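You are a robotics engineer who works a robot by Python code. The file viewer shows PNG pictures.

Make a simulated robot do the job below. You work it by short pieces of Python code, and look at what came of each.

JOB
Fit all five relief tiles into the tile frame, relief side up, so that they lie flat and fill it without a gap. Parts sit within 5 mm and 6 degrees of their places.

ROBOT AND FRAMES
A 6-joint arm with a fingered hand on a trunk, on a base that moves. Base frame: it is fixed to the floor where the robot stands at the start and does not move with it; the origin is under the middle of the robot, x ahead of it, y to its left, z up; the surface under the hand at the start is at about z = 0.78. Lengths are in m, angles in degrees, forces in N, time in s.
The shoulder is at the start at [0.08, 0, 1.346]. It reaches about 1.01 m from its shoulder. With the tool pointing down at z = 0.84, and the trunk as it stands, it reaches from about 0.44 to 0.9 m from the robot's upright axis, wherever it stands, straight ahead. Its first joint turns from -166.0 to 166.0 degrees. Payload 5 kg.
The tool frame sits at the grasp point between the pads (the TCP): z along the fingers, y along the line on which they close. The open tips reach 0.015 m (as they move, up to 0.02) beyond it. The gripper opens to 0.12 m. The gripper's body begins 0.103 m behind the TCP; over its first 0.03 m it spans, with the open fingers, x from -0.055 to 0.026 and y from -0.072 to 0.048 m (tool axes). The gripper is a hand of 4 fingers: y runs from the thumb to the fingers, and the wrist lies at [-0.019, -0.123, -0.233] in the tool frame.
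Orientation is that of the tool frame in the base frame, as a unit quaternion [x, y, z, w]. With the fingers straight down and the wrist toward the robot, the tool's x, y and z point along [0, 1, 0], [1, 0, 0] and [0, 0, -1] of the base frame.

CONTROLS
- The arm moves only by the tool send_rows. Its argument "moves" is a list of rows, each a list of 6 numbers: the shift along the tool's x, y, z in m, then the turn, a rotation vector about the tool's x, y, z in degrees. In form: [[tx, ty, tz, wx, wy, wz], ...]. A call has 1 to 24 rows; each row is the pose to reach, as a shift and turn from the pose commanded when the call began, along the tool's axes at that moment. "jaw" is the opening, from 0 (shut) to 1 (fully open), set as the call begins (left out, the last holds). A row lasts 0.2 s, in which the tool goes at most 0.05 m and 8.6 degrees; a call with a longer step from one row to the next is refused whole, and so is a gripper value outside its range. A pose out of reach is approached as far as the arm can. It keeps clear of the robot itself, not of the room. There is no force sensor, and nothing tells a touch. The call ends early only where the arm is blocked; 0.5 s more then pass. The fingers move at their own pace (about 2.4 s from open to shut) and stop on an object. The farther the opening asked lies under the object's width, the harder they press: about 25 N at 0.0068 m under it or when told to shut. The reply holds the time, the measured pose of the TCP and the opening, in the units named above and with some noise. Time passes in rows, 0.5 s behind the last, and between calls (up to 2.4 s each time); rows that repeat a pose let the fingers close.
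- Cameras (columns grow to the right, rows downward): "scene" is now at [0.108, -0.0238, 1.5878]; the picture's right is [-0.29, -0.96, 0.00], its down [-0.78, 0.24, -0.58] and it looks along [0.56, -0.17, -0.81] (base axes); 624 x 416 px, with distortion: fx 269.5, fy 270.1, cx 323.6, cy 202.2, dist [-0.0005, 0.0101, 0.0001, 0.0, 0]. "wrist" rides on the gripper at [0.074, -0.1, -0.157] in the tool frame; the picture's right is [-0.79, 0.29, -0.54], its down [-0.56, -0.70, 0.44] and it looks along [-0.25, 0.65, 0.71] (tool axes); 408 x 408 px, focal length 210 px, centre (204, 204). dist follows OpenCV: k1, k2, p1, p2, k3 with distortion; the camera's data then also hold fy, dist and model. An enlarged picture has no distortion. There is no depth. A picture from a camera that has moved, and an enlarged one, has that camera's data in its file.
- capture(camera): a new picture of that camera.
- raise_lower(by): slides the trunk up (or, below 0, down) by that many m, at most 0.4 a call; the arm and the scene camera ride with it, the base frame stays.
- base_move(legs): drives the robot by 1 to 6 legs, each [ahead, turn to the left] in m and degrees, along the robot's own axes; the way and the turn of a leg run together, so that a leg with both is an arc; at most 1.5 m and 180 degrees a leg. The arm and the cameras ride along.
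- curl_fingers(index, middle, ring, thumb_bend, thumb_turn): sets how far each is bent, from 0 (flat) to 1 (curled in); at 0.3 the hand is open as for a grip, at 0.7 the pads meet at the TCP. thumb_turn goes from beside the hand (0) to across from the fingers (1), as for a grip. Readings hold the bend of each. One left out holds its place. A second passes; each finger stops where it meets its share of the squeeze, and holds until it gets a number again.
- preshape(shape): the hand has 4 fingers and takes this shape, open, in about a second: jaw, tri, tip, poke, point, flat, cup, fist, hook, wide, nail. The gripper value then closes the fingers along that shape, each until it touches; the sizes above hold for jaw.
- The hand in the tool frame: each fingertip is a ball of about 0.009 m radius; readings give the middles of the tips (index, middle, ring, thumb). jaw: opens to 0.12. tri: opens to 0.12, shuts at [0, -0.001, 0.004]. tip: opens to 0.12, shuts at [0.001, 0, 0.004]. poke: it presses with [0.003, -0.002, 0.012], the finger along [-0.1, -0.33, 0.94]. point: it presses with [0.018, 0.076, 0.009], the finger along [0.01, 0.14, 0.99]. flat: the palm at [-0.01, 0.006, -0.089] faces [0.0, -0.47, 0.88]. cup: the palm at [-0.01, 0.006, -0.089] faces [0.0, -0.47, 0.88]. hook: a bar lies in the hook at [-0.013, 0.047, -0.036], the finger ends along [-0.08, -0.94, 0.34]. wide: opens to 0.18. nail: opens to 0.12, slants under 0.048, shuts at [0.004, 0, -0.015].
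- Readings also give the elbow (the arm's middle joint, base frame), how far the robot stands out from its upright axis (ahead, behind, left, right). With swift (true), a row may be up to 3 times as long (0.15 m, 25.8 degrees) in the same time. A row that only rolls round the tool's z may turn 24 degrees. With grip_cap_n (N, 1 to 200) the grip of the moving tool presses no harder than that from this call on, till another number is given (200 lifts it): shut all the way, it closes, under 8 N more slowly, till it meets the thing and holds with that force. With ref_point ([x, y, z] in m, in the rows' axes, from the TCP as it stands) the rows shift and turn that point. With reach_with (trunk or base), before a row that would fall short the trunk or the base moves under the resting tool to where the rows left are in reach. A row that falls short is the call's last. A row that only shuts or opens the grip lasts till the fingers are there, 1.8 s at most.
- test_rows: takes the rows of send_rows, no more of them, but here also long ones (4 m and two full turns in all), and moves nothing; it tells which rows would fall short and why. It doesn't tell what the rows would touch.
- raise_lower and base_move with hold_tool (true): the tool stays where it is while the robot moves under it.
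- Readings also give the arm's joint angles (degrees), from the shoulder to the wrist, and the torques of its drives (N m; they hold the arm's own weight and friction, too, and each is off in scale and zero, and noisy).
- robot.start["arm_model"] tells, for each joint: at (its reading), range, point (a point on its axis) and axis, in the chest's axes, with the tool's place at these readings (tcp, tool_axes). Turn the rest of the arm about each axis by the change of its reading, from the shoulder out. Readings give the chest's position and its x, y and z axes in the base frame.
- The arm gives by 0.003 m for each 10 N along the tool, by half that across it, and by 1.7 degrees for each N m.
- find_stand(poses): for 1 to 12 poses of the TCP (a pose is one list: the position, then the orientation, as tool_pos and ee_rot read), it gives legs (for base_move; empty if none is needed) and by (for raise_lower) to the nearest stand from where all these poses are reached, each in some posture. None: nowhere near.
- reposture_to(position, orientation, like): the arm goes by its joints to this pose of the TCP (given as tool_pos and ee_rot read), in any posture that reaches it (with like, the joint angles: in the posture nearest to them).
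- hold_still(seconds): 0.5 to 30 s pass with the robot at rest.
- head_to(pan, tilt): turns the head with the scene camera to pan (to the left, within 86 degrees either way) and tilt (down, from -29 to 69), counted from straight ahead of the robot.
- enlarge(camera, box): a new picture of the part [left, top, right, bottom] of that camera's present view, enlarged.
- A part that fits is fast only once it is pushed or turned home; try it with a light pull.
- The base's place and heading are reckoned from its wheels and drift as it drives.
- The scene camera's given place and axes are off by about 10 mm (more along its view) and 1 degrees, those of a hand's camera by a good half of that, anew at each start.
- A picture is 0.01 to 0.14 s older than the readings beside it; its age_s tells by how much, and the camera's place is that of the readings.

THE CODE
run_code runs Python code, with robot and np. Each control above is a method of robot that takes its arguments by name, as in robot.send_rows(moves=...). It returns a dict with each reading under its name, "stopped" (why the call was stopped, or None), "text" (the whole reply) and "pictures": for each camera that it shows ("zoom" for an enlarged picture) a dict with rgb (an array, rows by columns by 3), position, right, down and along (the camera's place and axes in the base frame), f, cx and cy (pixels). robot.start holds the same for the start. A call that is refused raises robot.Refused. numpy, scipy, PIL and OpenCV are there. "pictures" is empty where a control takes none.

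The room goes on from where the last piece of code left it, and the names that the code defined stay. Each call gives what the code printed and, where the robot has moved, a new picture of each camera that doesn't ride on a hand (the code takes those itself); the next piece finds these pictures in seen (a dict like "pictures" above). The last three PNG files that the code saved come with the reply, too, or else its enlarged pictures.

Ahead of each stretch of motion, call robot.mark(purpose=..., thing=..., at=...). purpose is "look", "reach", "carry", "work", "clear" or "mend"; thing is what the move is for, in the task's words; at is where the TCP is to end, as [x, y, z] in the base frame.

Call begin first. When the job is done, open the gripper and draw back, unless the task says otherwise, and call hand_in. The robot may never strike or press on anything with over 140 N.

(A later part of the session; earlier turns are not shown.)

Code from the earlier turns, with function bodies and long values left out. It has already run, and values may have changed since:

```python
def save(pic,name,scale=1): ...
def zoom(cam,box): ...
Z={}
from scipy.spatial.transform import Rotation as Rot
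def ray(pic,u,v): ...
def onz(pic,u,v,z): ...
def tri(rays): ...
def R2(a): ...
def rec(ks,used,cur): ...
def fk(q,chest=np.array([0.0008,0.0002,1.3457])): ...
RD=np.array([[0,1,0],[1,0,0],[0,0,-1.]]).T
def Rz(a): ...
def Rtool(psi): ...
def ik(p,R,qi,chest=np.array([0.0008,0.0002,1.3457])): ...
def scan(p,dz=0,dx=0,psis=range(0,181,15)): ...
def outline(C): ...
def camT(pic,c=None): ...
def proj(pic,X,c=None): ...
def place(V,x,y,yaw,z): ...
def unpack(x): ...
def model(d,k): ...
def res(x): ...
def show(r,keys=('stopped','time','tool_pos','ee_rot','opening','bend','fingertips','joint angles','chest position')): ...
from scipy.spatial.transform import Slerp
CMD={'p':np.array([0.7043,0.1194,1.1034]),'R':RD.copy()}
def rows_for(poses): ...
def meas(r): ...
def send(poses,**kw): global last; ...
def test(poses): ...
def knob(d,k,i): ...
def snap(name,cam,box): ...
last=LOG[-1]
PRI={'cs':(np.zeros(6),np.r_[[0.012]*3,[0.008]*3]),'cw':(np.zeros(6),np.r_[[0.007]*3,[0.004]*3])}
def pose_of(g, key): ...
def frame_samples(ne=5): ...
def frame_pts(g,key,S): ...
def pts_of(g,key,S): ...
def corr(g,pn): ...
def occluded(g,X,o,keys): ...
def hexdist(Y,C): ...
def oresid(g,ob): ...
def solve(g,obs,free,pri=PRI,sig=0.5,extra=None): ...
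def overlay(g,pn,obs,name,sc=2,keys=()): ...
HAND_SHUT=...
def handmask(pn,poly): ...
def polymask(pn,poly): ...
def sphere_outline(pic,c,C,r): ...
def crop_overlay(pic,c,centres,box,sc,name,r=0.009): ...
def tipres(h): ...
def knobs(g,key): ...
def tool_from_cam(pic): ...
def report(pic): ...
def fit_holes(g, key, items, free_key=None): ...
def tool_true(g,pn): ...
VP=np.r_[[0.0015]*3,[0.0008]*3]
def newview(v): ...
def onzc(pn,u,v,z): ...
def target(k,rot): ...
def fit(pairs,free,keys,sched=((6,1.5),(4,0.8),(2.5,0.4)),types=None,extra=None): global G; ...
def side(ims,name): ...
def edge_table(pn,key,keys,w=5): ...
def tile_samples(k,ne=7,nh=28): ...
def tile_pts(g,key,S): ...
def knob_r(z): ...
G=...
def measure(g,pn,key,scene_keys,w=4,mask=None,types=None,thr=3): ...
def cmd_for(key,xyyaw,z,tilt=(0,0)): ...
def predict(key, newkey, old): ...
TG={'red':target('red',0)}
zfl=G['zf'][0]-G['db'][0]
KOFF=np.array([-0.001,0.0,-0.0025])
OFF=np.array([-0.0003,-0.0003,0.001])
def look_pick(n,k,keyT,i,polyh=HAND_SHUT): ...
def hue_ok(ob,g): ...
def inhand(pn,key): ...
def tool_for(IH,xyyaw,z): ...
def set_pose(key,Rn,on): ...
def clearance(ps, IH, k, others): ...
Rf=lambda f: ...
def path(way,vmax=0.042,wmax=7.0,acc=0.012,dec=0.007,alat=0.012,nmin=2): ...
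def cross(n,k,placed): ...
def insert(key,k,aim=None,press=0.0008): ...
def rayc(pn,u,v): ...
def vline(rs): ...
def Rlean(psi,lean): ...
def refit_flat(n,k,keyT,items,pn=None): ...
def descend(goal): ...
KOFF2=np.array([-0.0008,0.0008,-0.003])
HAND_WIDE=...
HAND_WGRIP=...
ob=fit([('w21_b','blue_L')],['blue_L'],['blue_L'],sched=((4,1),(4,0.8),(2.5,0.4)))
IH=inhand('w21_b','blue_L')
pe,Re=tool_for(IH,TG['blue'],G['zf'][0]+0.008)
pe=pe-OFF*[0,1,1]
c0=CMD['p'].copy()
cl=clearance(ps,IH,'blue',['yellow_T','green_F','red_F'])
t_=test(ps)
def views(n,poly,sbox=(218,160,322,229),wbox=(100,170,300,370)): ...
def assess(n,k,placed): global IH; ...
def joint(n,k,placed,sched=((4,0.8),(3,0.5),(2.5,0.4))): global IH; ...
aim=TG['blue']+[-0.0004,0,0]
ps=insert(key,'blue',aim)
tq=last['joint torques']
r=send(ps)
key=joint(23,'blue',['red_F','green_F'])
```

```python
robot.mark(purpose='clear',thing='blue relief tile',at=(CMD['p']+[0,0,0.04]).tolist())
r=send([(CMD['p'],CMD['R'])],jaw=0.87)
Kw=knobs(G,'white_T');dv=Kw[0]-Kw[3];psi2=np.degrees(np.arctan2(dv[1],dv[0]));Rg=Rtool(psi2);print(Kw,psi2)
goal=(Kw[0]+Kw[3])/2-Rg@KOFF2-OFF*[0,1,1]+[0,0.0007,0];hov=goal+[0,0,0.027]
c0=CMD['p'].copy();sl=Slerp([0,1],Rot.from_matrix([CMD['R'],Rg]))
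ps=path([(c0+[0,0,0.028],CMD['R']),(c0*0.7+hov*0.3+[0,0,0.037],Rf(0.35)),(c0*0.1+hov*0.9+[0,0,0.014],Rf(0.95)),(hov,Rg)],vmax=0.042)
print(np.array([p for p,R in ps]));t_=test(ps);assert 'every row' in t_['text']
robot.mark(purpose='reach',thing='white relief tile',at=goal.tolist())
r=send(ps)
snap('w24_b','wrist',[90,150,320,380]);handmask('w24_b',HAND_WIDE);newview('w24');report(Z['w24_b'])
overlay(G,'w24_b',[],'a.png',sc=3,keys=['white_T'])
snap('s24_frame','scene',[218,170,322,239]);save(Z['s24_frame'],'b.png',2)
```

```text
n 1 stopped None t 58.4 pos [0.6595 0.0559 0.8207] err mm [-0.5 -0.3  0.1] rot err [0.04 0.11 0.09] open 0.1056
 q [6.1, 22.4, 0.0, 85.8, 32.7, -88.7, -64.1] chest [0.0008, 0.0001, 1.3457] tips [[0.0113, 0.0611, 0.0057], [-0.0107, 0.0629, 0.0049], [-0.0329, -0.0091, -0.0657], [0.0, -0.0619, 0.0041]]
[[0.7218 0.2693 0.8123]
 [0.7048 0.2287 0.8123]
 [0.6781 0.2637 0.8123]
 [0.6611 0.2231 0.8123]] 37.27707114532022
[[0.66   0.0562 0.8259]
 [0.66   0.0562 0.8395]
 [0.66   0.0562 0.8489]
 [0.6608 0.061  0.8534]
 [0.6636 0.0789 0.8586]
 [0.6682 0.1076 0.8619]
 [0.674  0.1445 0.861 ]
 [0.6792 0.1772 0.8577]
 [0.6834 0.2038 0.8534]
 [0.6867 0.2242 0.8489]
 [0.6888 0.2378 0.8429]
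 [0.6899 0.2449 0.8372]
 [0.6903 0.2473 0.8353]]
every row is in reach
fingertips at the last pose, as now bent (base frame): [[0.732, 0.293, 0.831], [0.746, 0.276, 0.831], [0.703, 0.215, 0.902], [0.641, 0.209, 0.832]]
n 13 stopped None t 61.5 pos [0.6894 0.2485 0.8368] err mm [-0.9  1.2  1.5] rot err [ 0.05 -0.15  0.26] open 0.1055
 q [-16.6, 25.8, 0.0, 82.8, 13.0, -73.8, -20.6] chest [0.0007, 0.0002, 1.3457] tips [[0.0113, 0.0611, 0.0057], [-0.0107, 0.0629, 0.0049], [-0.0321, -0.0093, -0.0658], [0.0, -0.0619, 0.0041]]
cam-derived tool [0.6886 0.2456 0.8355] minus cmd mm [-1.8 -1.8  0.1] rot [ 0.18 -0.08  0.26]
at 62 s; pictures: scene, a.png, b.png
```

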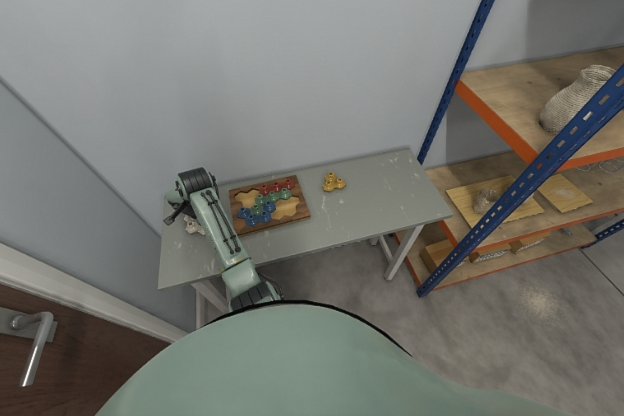

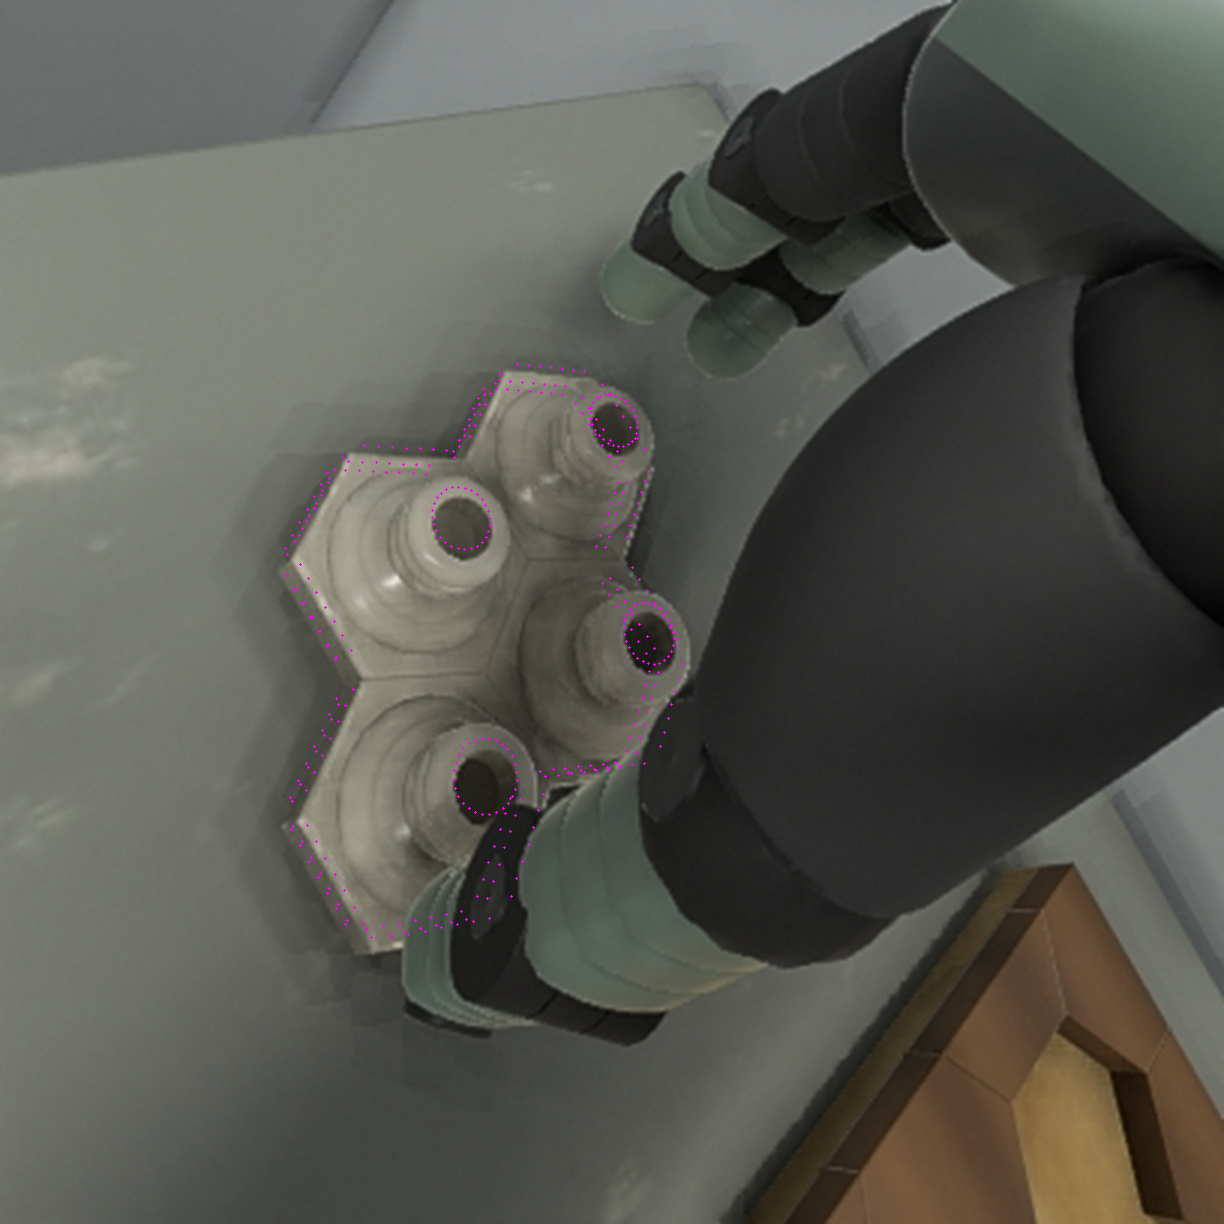

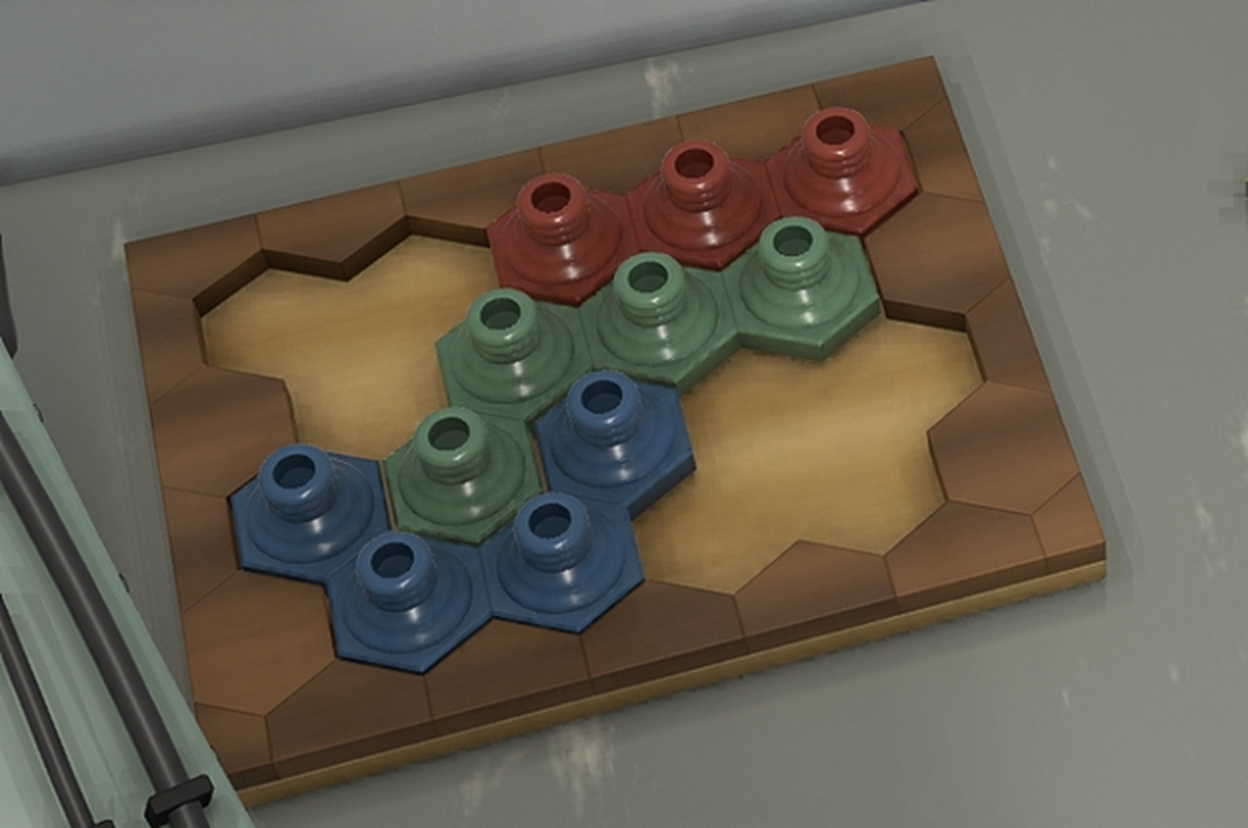

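```python
G['blue_F']=G['blue_H23'][:3].copy();newview('s24');PRI['v_s24']=(np.zeros(6),VP/4)
PL=['red_F','green_F','blue_F']
fit([('s24_frame','frame')]+[('s24_frame',q_) for q_ in PL],['v_s24']+PL,['frame']+PL,sched=((4,0.8),(2.5,0.4)))
for q_ in PL: print(q_,((G[q_][:2]-TG[q_[:-2]][:2])*1000).round(2),round((G[q_][2]-TG[q_[:-2]][2]+180)%360-180,2))
kk,R_=refit_flat(24,'white','white_T',[(0,614/3,428/3),(2,461/3,528/3),(1,650/3,643/3)])
dv=kk[0]-kk[3];dpsi=np.degrees(np.arctan2(dv[0],dv[1]));print('turn',dpsi)
goal=CMD['p']+R_@((kk[0]+kk[3])/2-KOFF2);print(goal)
assert np.linalg.norm(goal[:2]-CMD['p'][:2])<0.004 and abs(goal[2]-0.8085)<0.002 and abs(dpsi)<2
Rg=Rtool(psi2+dpsi)
r=send([(p,Rg) for p,R in descend(goal)])
snap('w25_b','wrist',[90,150,320,380]);handmask('w25_b',HAND_WIDE);newview('w25');report(Z['w25_b'])
kk,R_=refit_flat(25,'white','white_P24',[])
```

```text
s24_frame frame 198 0.11 0.96
   s24_frame red_F 118 0.07 0.97
   s24_frame green_F 175 0.09 0.95
   s24_frame blue_F 165 0.09 0.98
v_s24 [-0.0001, 0.0, 0.0001, 0.0, -0.0, -0.0] +- [0.0002, 0.0002, 0.0002, 0.0002, 0.0002, 0.0001]
red_F [0.7608, -0.0398, 1.7689] +- [0.0001, 0.0001, 0.0732]
green_F [0.711, -0.0027, 62.3284] +- [0.0, 0.0, 0.0432]
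blue_F [0.6614, 0.045, -178.5629] +- [0.0, 0.0, 0.0462]
red_F [ 0.59 -0.08] -0.05
green_F [-0.32  0.13] 0.51
blue_F [-0.74 -0.2 ] -0.38
   w24_b white_P24 152 0.15 0.95
white_P24 [0.6909, 0.2444, -22.7708, 0.7805, -0.0217, -0.0608] +- [0.0001, 0.0, 0.0676, 0.0002, 0.0802, 0.0762]
knobs in tool mm [[ -2.585   39.1666  23.5091]
 [-24.3897   0.9248  23.362 ]
 [ 19.6311   1.162   23.4784]
 [ -2.1736 -37.0798  23.3314]]
turn -0.309178429539058
[0.6915 0.2463 0.8089]
n 5 stopped None t 62.8 pos [0.6923 0.2469 0.809 ] err mm [0.8 0.6 0.1] rot err [ 0.1  -0.05  0.06] open 0.1055
 q [-16.6, 25.3, 0.0, 79.2, 13.1, -69.7, -21.1] chest [0.0008, 0.0001, 1.3457] tips [[0.0113, 0.0611, 0.0057], [-0.0107, 0.0629, 0.0049], [-0.0321, -0.0093, -0.0658], [0.0, -0.0619, 0.0041]]
cam-derived tool [0.691  0.2455 0.8089] minus cmd mm [-0.5 -0.9 -0. ] rot [ 0.16 -0.04  0.07]
   w25_b white_P25 117 0.18 0.91
white_P25 [0.6913, 0.2449, -22.8278, 0.7806, -0.0376, -0.0786] +- [0.0001, 0.0001, 0.0707, 0.0002, 0.0818, 0.0765]
knobs in tool mm [[ -0.4952  38.0224  -3.1816]
 [-22.5943  -0.0501  -3.3088]
 [ 21.427   -0.1526  -3.1693]
 [ -0.6722 -38.2251  -3.2965]]
at 63 s; pictures: scene, a.png
```

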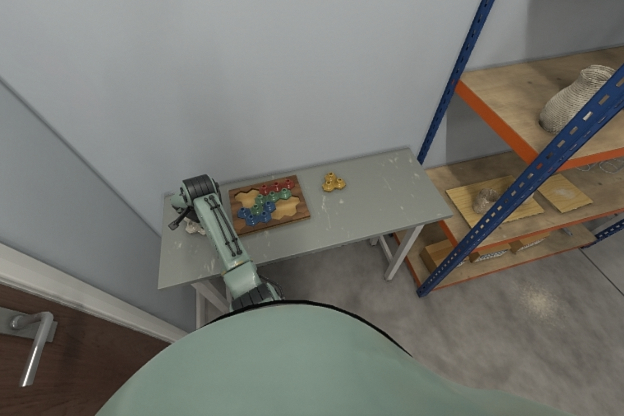

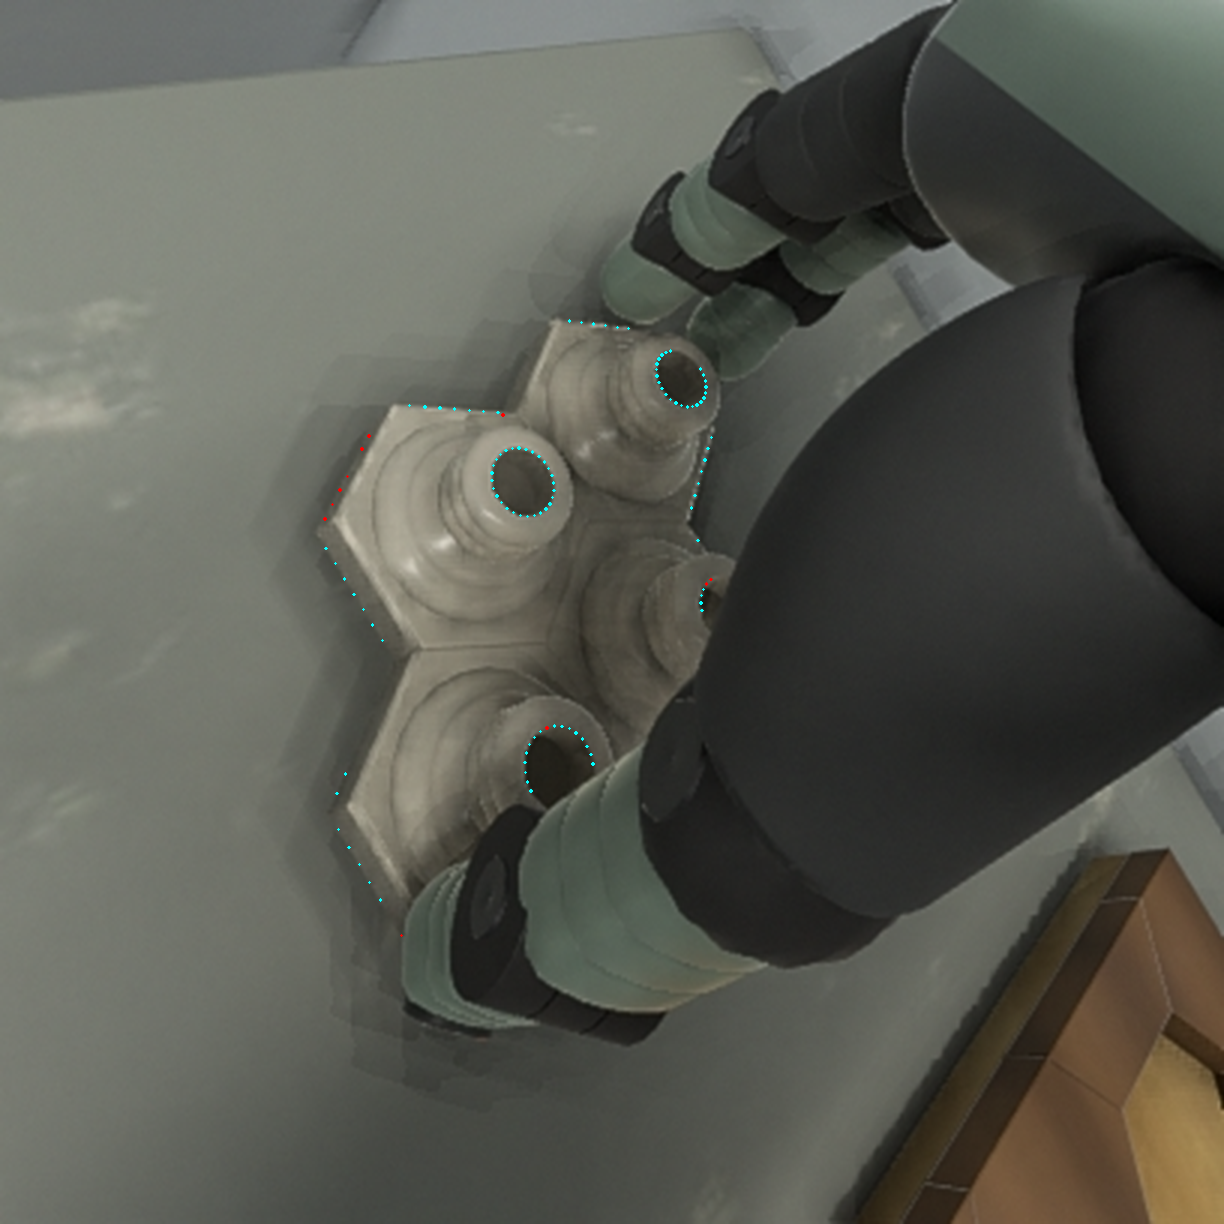

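```python
r=send([(CMD['p'],CMD['R'])],jaw=0,grip_cap_n=14)
assert 0.08<r['opening']<0.097
snap('w26_b','wrist',[90,150,320,380]);handmask('w26_b',HAND_WGRIP);newview('w26');report(Z['w26_b'])
kk,R_=refit_flat(26,'white','white_P25',[])
assert np.abs(kk[[0,3],0]).max()<0.003
IH=inhand('w26_b','white_P26');TG['white']=target('white',-120);print(TG)
pe,Re=tool_for(IH,TG['white'],G['zf'][0]+0.010);pe=pe-OFF*[0,1,1];print(pe,Rot.from_matrix(Re@RD.T).as_euler('zyx',degrees=True))
c0=CMD['p'].copy();sl=Slerp([0,1],Rot.from_matrix([CMD['R'],Re]))
ps=path([(c0+[0,0,0.02],CMD['R']),(c0*0.9+pe*0.1+[0,0,0.05],Rf(0.1)),(c0*0.55+pe*0.45+[0,0,0.058],Rf(0.5)),(c0*0.1+pe*0.9+[0,0,0.036],Rf(0.96)),(pe+[0,0.002,0.022],Re),(pe,Re)],vmax=0.04,wmax=8.2,acc=0.012,dec=0.008)
cl=clearance(ps,IH,'white',PL);print(len(ps),[c[0] for c in cl]);print(np.array([p for p,R in ps]));assert len(ps)<=24 and min(c[0] for c in cl[1:])>7
t_=test(ps);assert 'every row' in t_['text']
robot.mark(purpose='carry',thing='white relief tile',at=(pe-[0,0,0.0196]).tolist())
r=send(ps)
views(27,HAND_WGRIP);key=assess(27,'white',PL);key=joint(27,'white',PL)
```

```text
n 1 stopped None t 64.1 pos [0.6919 0.2466 0.809 ] err mm [0.4 0.3 0.1] rot err [ 0.05 -0.15  0.06] open 0.0915
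 q [-16.6, 25.2, 0.0, 79.3, 13.1, -69.7, -21.1] chest [0.0006, -0.0, 1.3457] tips [[0.0126, 0.0526, 0.0051], [-0.011, 0.0526, 0.0052], [-0.0337, -0.0079, -0.0664], [-0.0001, -0.0561, 0.0039]]
cam-derived tool [0.6902 0.2447 0.8092] minus cmd mm [-1.3 -1.6  0.2] rot [ 0.16 -0.07  0.06]
   w26_b white_P26 120 0.17 0.88
white_P26 [0.6905, 0.2441, -22.7163, 0.7807, -0.0309, -0.0607] +- [0.0001, 0.0001, 0.0727, 0.0002, 0.0845, 0.0761]
knobs in tool mm [[ -0.5131  37.9594  -2.9995]
 [-22.6935  -0.0657  -3.1367]
 [ 21.3276  -0.2622  -3.0254]
 [ -0.8529 -38.2874  -3.1626]]
{'red': array([ 0.7602, -0.0398,  1.8162]), 'green': array([ 0.7113, -0.0028, 61.8162]), 'blue': array([  0.6621,   0.0452, 181.8162]), 'white': array([   0.6653,   -0.0538, -118.1838])}
[ 0.6659 -0.0533  0.8401] [-58.4394  -0.1877  -0.0277]
20 [5, 21, 37, 51, 56, 62, 45, 26, 28, 28, 27, 26, 25, 23, 21, 18, 35, 24, 13, 9]
[[ 0.6915  0.2463  0.8146]
 [ 0.6915  0.2462  0.8303]
 [ 0.6908  0.2378  0.8462]
 [ 0.6893  0.2205  0.8601]
 [ 0.688   0.2055  0.8656]
 [ 0.6863  0.1855  0.8714]
 [ 0.6845  0.1644  0.8762]
 [ 0.6827  0.1435  0.8793]
 [ 0.6809  0.1219  0.8808]
 [ 0.679   0.0994  0.8809]
 [ 0.6771  0.0773  0.8804]
 [ 0.6752  0.055   0.8795]
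 [ 0.6733  0.0316  0.878 ]
 [ 0.6712  0.0076  0.8761]
 [ 0.6694 -0.0133  0.874 ]
 [ 0.6676 -0.0325  0.8713]
 [ 0.6662 -0.0476  0.8658]
 [ 0.6659 -0.0525  0.855 ]
 [ 0.6659 -0.0532  0.8439]
 [ 0.6659 -0.0533  0.8401]]
every row is in reach
fingertips at the last pose, as now bent (base frame): [[0.704, -0.092, 0.836], [0.684, -0.105, 0.836], [0.634, -0.064, 0.908], [0.637, -0.006, 0.837]]
n 20 stopped None t 68.5 pos [ 0.6668 -0.0526  0.8406] err mm [0.9 0.7 0.5] rot err [-0.08  0.16 -0.13] open 0.0873
 q [-4.7, 20.4, 0.0, 92.3, -32.6, -93.2, 55.6] chest [0.0011, -0.0, 1.3457] tips [[0.0128, 0.0498, 0.0049], [-0.0113, 0.0519, 0.0056], [-0.033, -0.0049, -0.0773], [0.0, -0.0539, 0.0028]]
cam-derived tool [ 0.6657 -0.0531  0.8407] minus cmd mm [-0.2  0.2  0.7] rot [ 0.04  0.02 -0.18]
   w27_all frame 74 0.1 0.91
   w27_b frame 24 0.07 0.92
v_w27 [0.0008, -0.0002, -0.0025, 0.0006, 0.0006, 0.0005] +- [0.001, 0.0009, 0.0009, 0.0002, 0.0003, 0.0001]
   w27_b white_H27 133 0.13 0.95
white_H27 [0.6656, -0.0536, -117.6987, 0.8116, 2.507, -2.1041] +- [0.0001, 0.0001, 0.0624, 0.0001, 0.0979, 0.1176]
error to target mm/deg [0.3  0.18] 0.49 above floor mm 18.69 tilt [ 2.51 -2.1 ]
   w27_all frame 73 0.11 0.89
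   w27_b frame 24 0.14 0.96
   w27_b white_H27 135 0.17 0.93
   s27_frame white_H27 143 0.11 0.91
   w27_all red_F 139 0.26 0.78
   w27_b red_F 71 0.28 0.68
   w27_all green_F 192 0.23 0.88
   w27_b green_F 98 0.17 0.86
   w27_all blue_F 123 0.2 0.88
   w27_b blue_F 80 0.15 0.92
v_w27 [0.0016, -0.0011, -0.0035, 0.0006, 0.0006, 0.0006] +- [0.0005, 0.0005, 0.0003, 0.0001, 0.0001, 0.0]
white_H27 [0.6658, -0.0539, -117.5952, 0.8112, 2.5087, -2.2246] +- [0.0, 0.0, 0.0414, 0.0, 0.0707, 0.0731]
error to target mm/deg [ 0.51 -0.12] 0.59 above floor mm 18.26 tilt [ 2.51 -2.22]
at 68 s; pictures: scene, a.png, b.png
```

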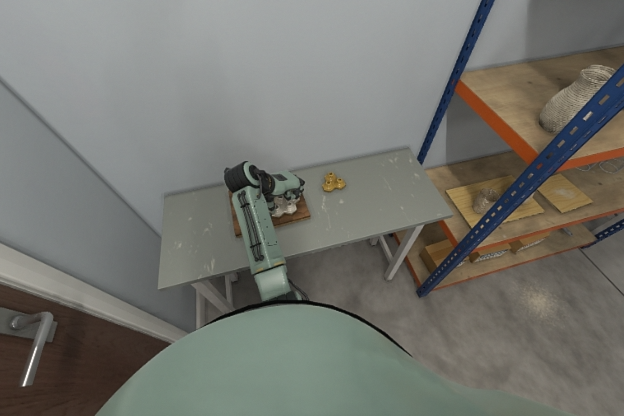

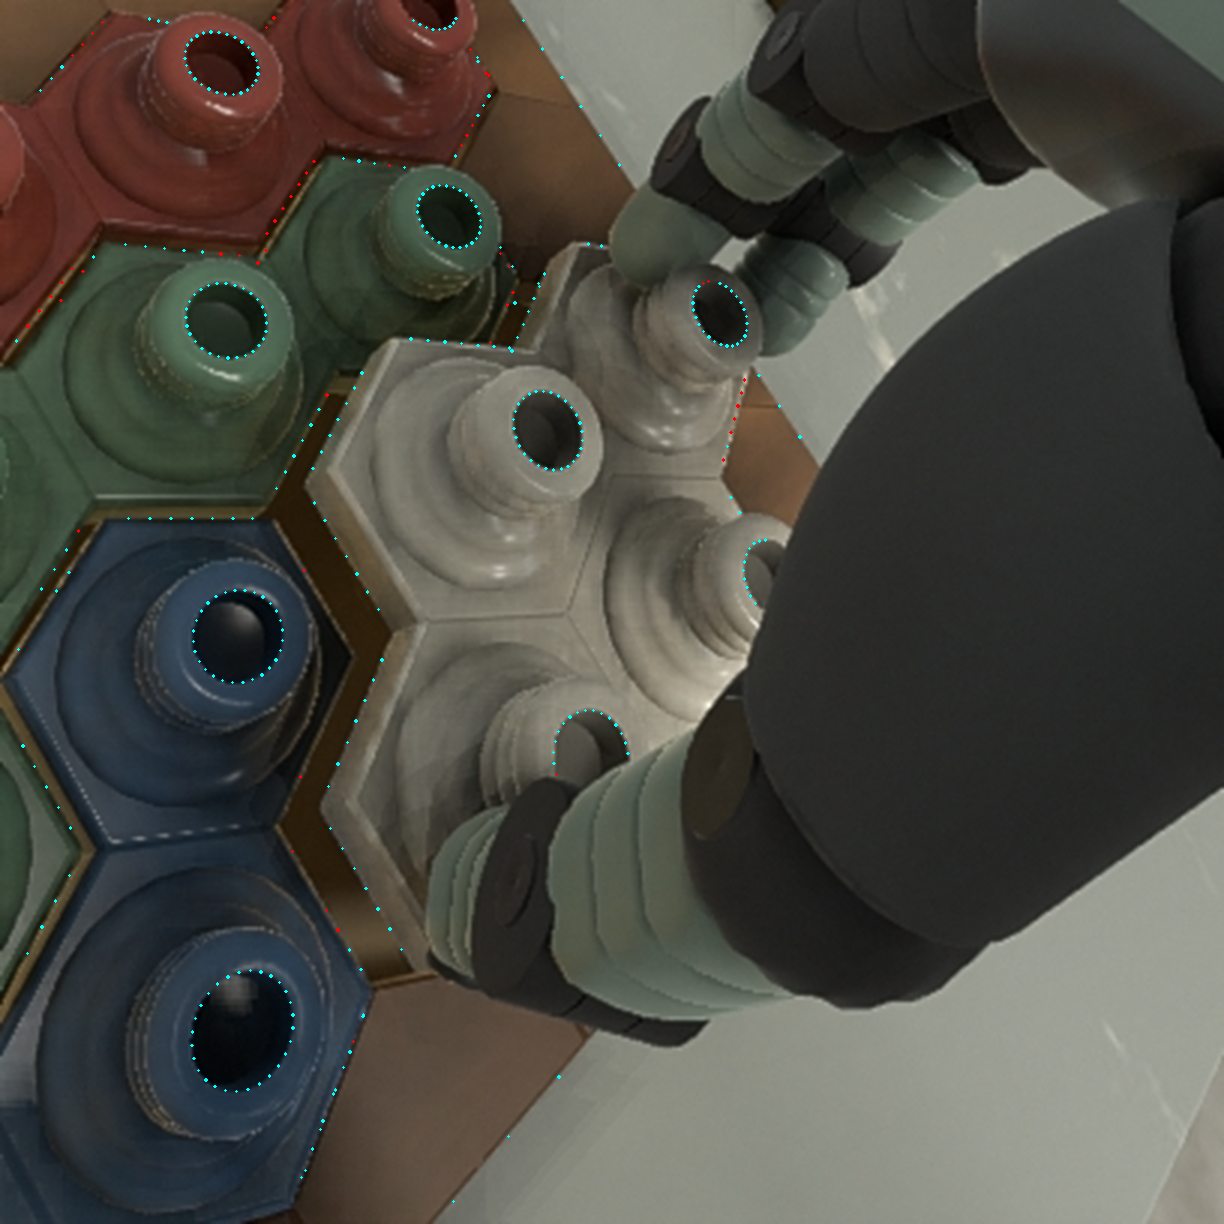

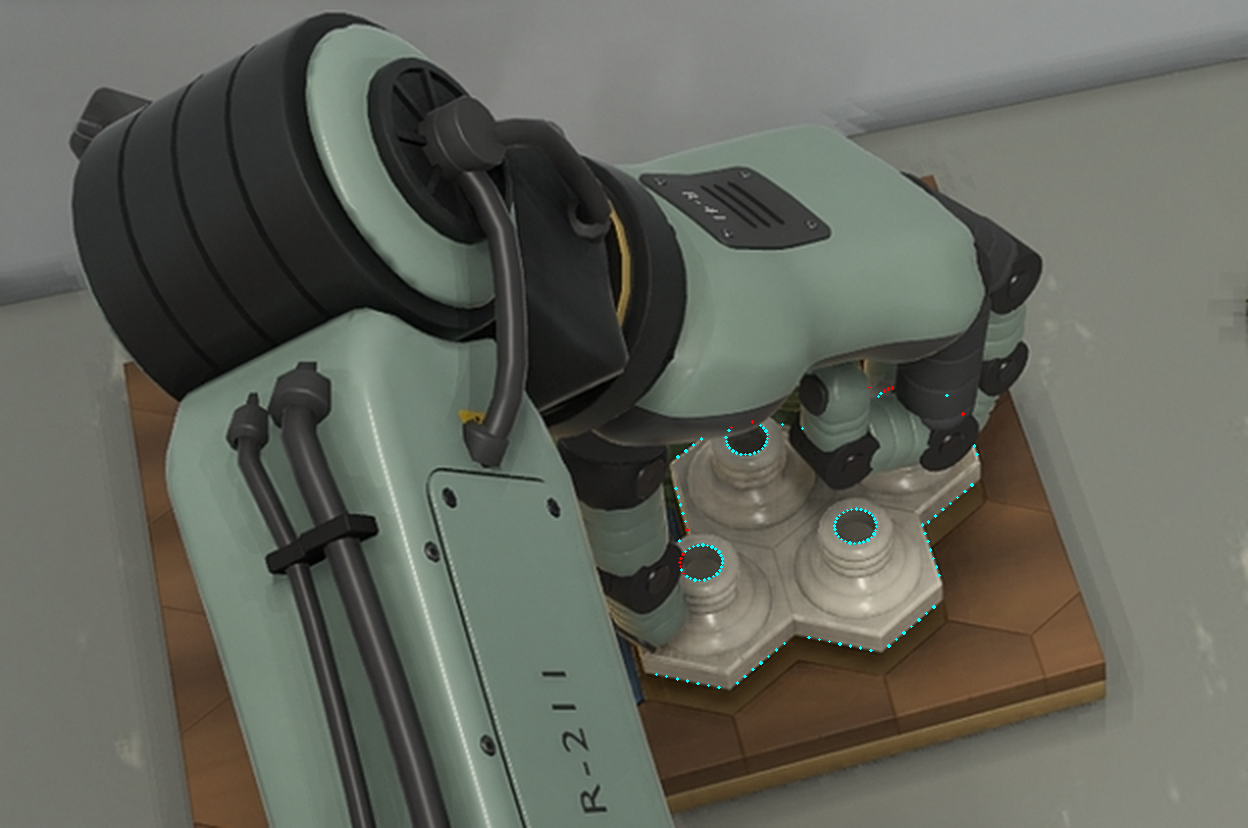

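```python
def insert(key,k,aim=None,press=0.0008):
    aim=TG[k] if aim is None else aim
    h=G[key][3]
    p1,R1=cmd_for(key,aim,h);p2,_=cmd_for(key,aim,zfl-press)
    sl_=Slerp([0,1],Rot.from_matrix([CMD['R'],R1]));c0=CMD['p']
    return [(c0+(p1-c0)*a+(p2-p1)*f,sl_(a).as_matrix()) for a,f in[(0.55,0.02),(1,0.1),(1,0.24),(1,0.4),(1,0.58),(1,0.77),(1,0.93),(1,1)]]
ps=insert(key,'white',TG['white']+[-0.0002,-0.0002,0])
robot.mark(purpose='carry',thing='white relief tile',at=ps[-1][0].tolist())
tq=last['joint torques'];r=send(ps);print(tq,r['joint torques'])
views(28,HAND_WGRIP);key=assess(28,'white',PL);key=joint(28,'white',PL)
```

```text
n 8 stopped None t 70.2 pos [ 0.6679 -0.0524  0.8214] err mm [ 1.5 -0.3  0.5] rot err [ 0.04 -0.01  0.02] open 0.086
 q [-5.9, 21.3, 0.0, 87.6, -35.2, -92.4, 57.1] chest [0.001, 0.0001, 1.3457] tips [[0.0108, 0.0503, 0.0047], [-0.0116, 0.0512, 0.005], [-0.033, -0.0049, -0.0773], [0.0014, -0.0548, 0.0043]]
[-0.57, 21.88, 0.3, 10.08, -1.16, 0.91, 0.11] [-1.37, 20.5, 0.7, 9.74, -1.25, 0.68, 0.13]
cam-derived tool [ 0.6677 -0.0522  0.8214] minus cmd mm [ 1.3 -0.1  0.5] rot [ 0.01 -0.02  0.07]
   w28_all frame 69 0.13 0.97
   w28_b frame 22 0.16 0.95
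v_w28 [-0.0004, 0.0004, -0.0014, 0.0015, 0.001, -0.0002] +- [0.0009, 0.0008, 0.0009, 0.0002, 0.0002, 0.0002]
   w28_b white_H28 99 0.15 0.9
white_H28 [0.665, -0.0537, -118.7393, 0.7933, -0.0024, 0.1981] +- [0.0001, 0.0003, 0.0915, 0.0003, 0.1477, 0.1439]
error to target mm/deg [-0.23  0.09] -0.56 above floor mm 0.34 tilt [-0.   0.2]
   w28_all frame 70 0.16 0.96
   w28_b frame 22 0.19 0.91
   w28_b white_H28 100 0.19 0.92
   s28_frame white_H28 100 0.08 0.95
   w28_all red_F 127 0.22 0.85
   w28_b red_F 27 0.35 0.81
   w28_all green_F 177 0.17 0.86
   w28_b green_F 105 0.12 0.9
   w28_all blue_F 110 0.18 0.91
   w28_b blue_F 88 0.18 0.91
v_w28 [-0.0002, -0.0006, -0.0011, 0.0017, 0.0011, -0.0004] +- [0.0005, 0.0005, 0.0003, 0.0001, 0.0001, 0.0]
white_H28 [0.6651, -0.0538, -118.6269, 0.7931, -0.0534, -0.1048] +- [0.0001, 0.0, 0.0562, 0.0001, 0.0757, 0.1005]
error to target mm/deg [-0.14  0.02] -0.44 above floor mm 0.13 tilt [-0.05 -0.1 ]
at 70 s; pictures: scene, a.png, b.png
```

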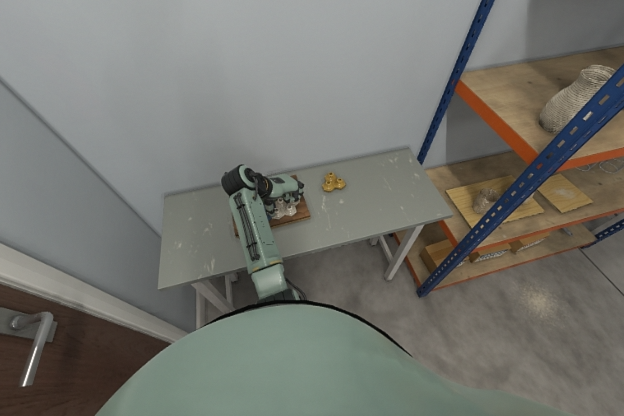

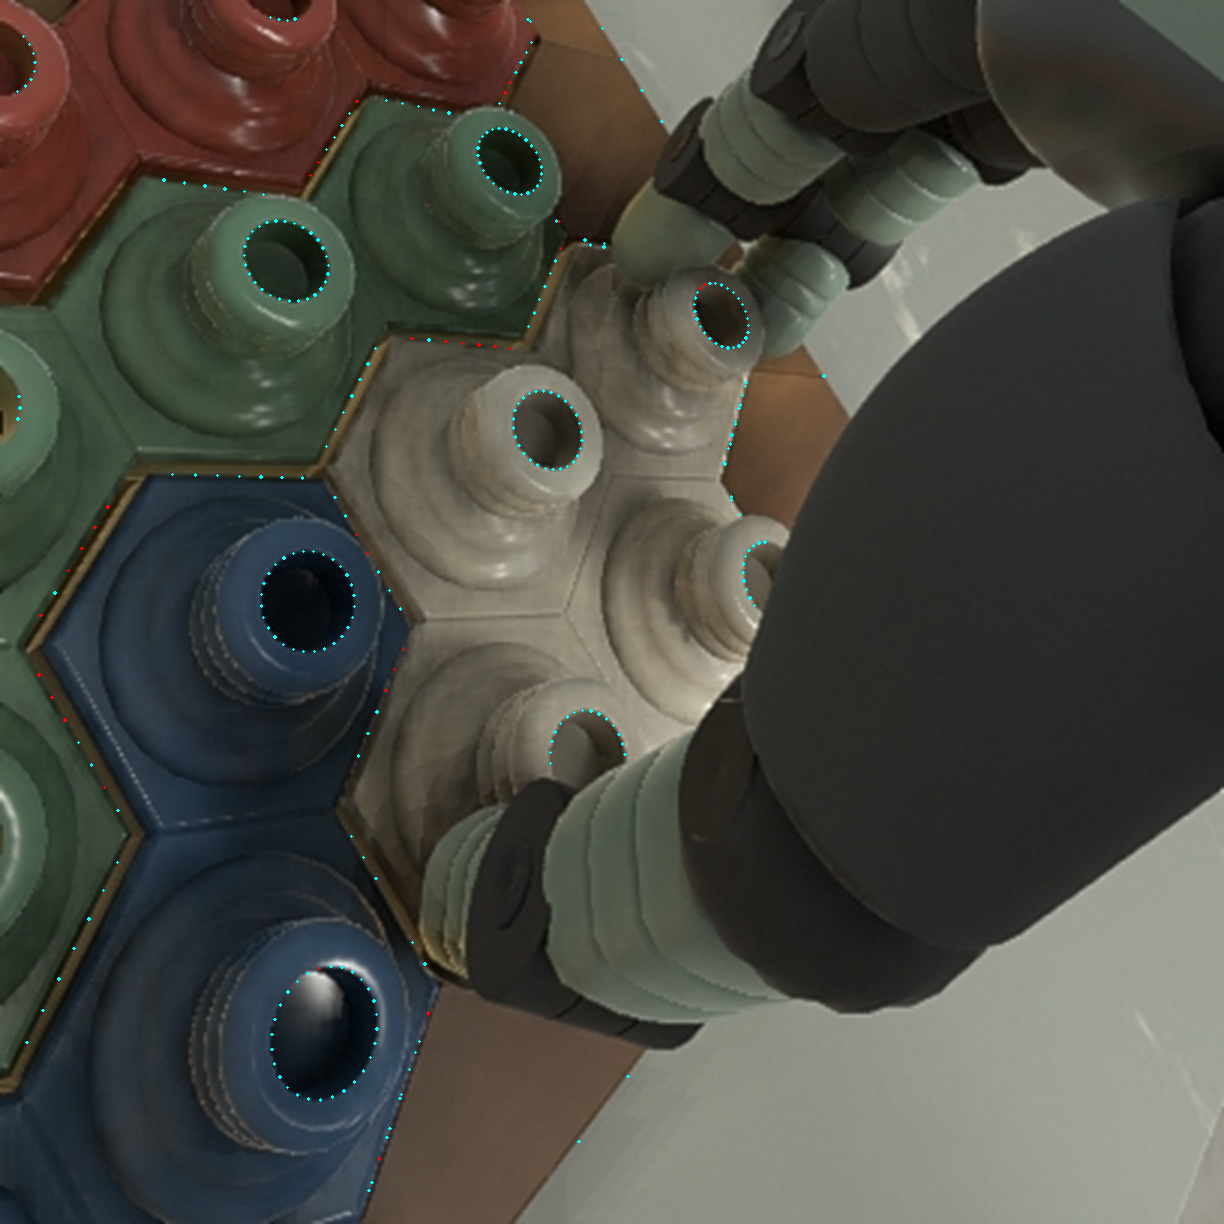

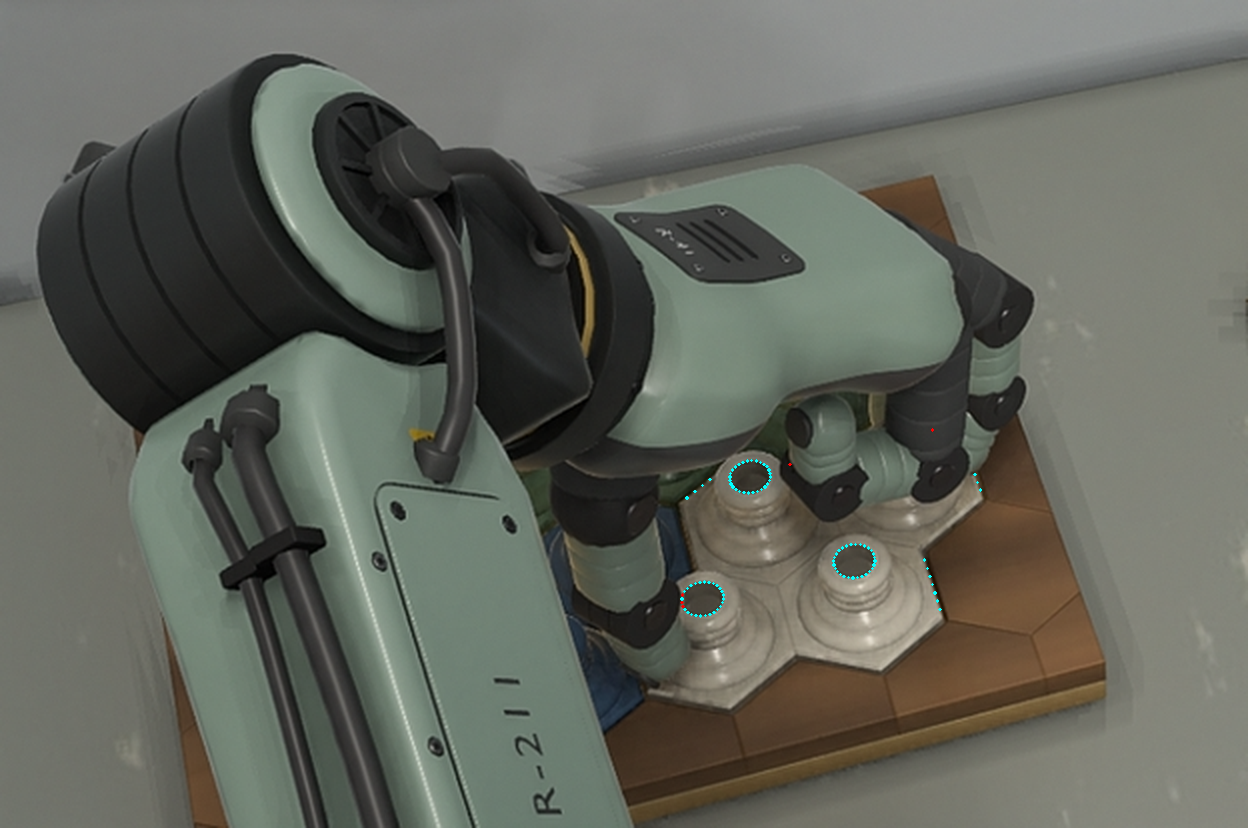

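```python
G['white_F']=G[key][:3].copy();PL=PL+['white_F']
c0=CMD['p'].copy();R0=CMD['R'].copy()
robot.mark(purpose='clear',thing='white relief tile',at=(c0+[0,0,0.032]).tolist())
r=send([(c0+[0,0,h],R0) for h in(0,0,0.002,0.011,0.023,0.032)],jaw=0.85)
Ky=knobs(G,'yellow_T');psi_y=G['yellow_T'][2]-60;Rg=Rtool(psi_y);print(Ky,psi_y)
goal=Ky[1]-Rg@KOFF-OFF+[0.0005,0,0];hov=goal+[0,0,0.026]
c0=CMD['p'].copy();sl=Slerp([0,1],Rot.from_matrix([CMD['R'],Rg]))
ps=path([(c0*0.6+hov*0.4+[0,0,0.014],Rf(0.4)),(c0*0.12+hov*0.88+[0,0,0.01],Rf(0.9)),(hov,Rg)],vmax=0.04)
t_=test(ps);assert 'every row' in t_['text']
robot.mark(purpose='reach',thing='yellow relief tile',at=goal.tolist())
r=send(ps,jaw=0.24)
snap('w29_b','wrist',[90,150,320,380]);handmask('w29_b',HAND_SHUT);newview('w29');report(Z['w29_b'])
overlay(G,'w29_b',[],'a.png',sc=3,keys=['yellow_T'])
snap('s29_frame','scene',[218,170,322,239]);save(Z['s29_frame'],'b.png',2)
```

```text
n 6 stopped None t 72.6 pos [ 0.6662 -0.052   0.8538] err mm [-0.2  0.1  0.9] rot err [0.15 0.02 0.01] open 0.1021
 q [-5.8, 22.3, 0.0, 91.4, -35.4, -96.3, 54.3] chest [0.0008, 0.0001, 1.3457] tips [[0.011, 0.0601, 0.0051], [-0.0107, 0.0603, 0.0044], [-0.0327, -0.0078, -0.0648], [-0.0003, -0.062, 0.0024]]
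[[ 0.7618 -0.2503  0.8123]
 [ 0.7243 -0.2733  0.8123]
 [ 0.7232 -0.2293  0.8123]] -58.50641453778104
every row is in reach
fingertips at the last pose, as now bent (base frame): [[0.767, -0.318, 0.831], [0.748, -0.33, 0.831], [0.694, -0.283, 0.9], [0.694, -0.22, 0.832]]
n 11 stopped None t 75.2 pos [ 0.7263 -0.2741  0.8356] err mm [ 0.3 -1.6  0.8] rot err [-0.36  0.02  0.08] open 0.0298
 q [17.4, 32.8, 0.0, 71.1, -24.3, -75.6, 41.1] chest [0.0009, -0.0, 1.3457] tips [[0.0113, 0.0229, 0.005], [-0.0119, 0.0233, 0.005], [-0.0327, -0.0078, -0.0648], [0.0, -0.0237, 0.0029]]
cam-derived tool [ 0.7264 -0.2731  0.8355] minus cmd mm [ 0.4 -0.6  0.6] rot [-0.17 -0.02  0.05]
at 75 s; pictures: scene, a.png, b.png
```

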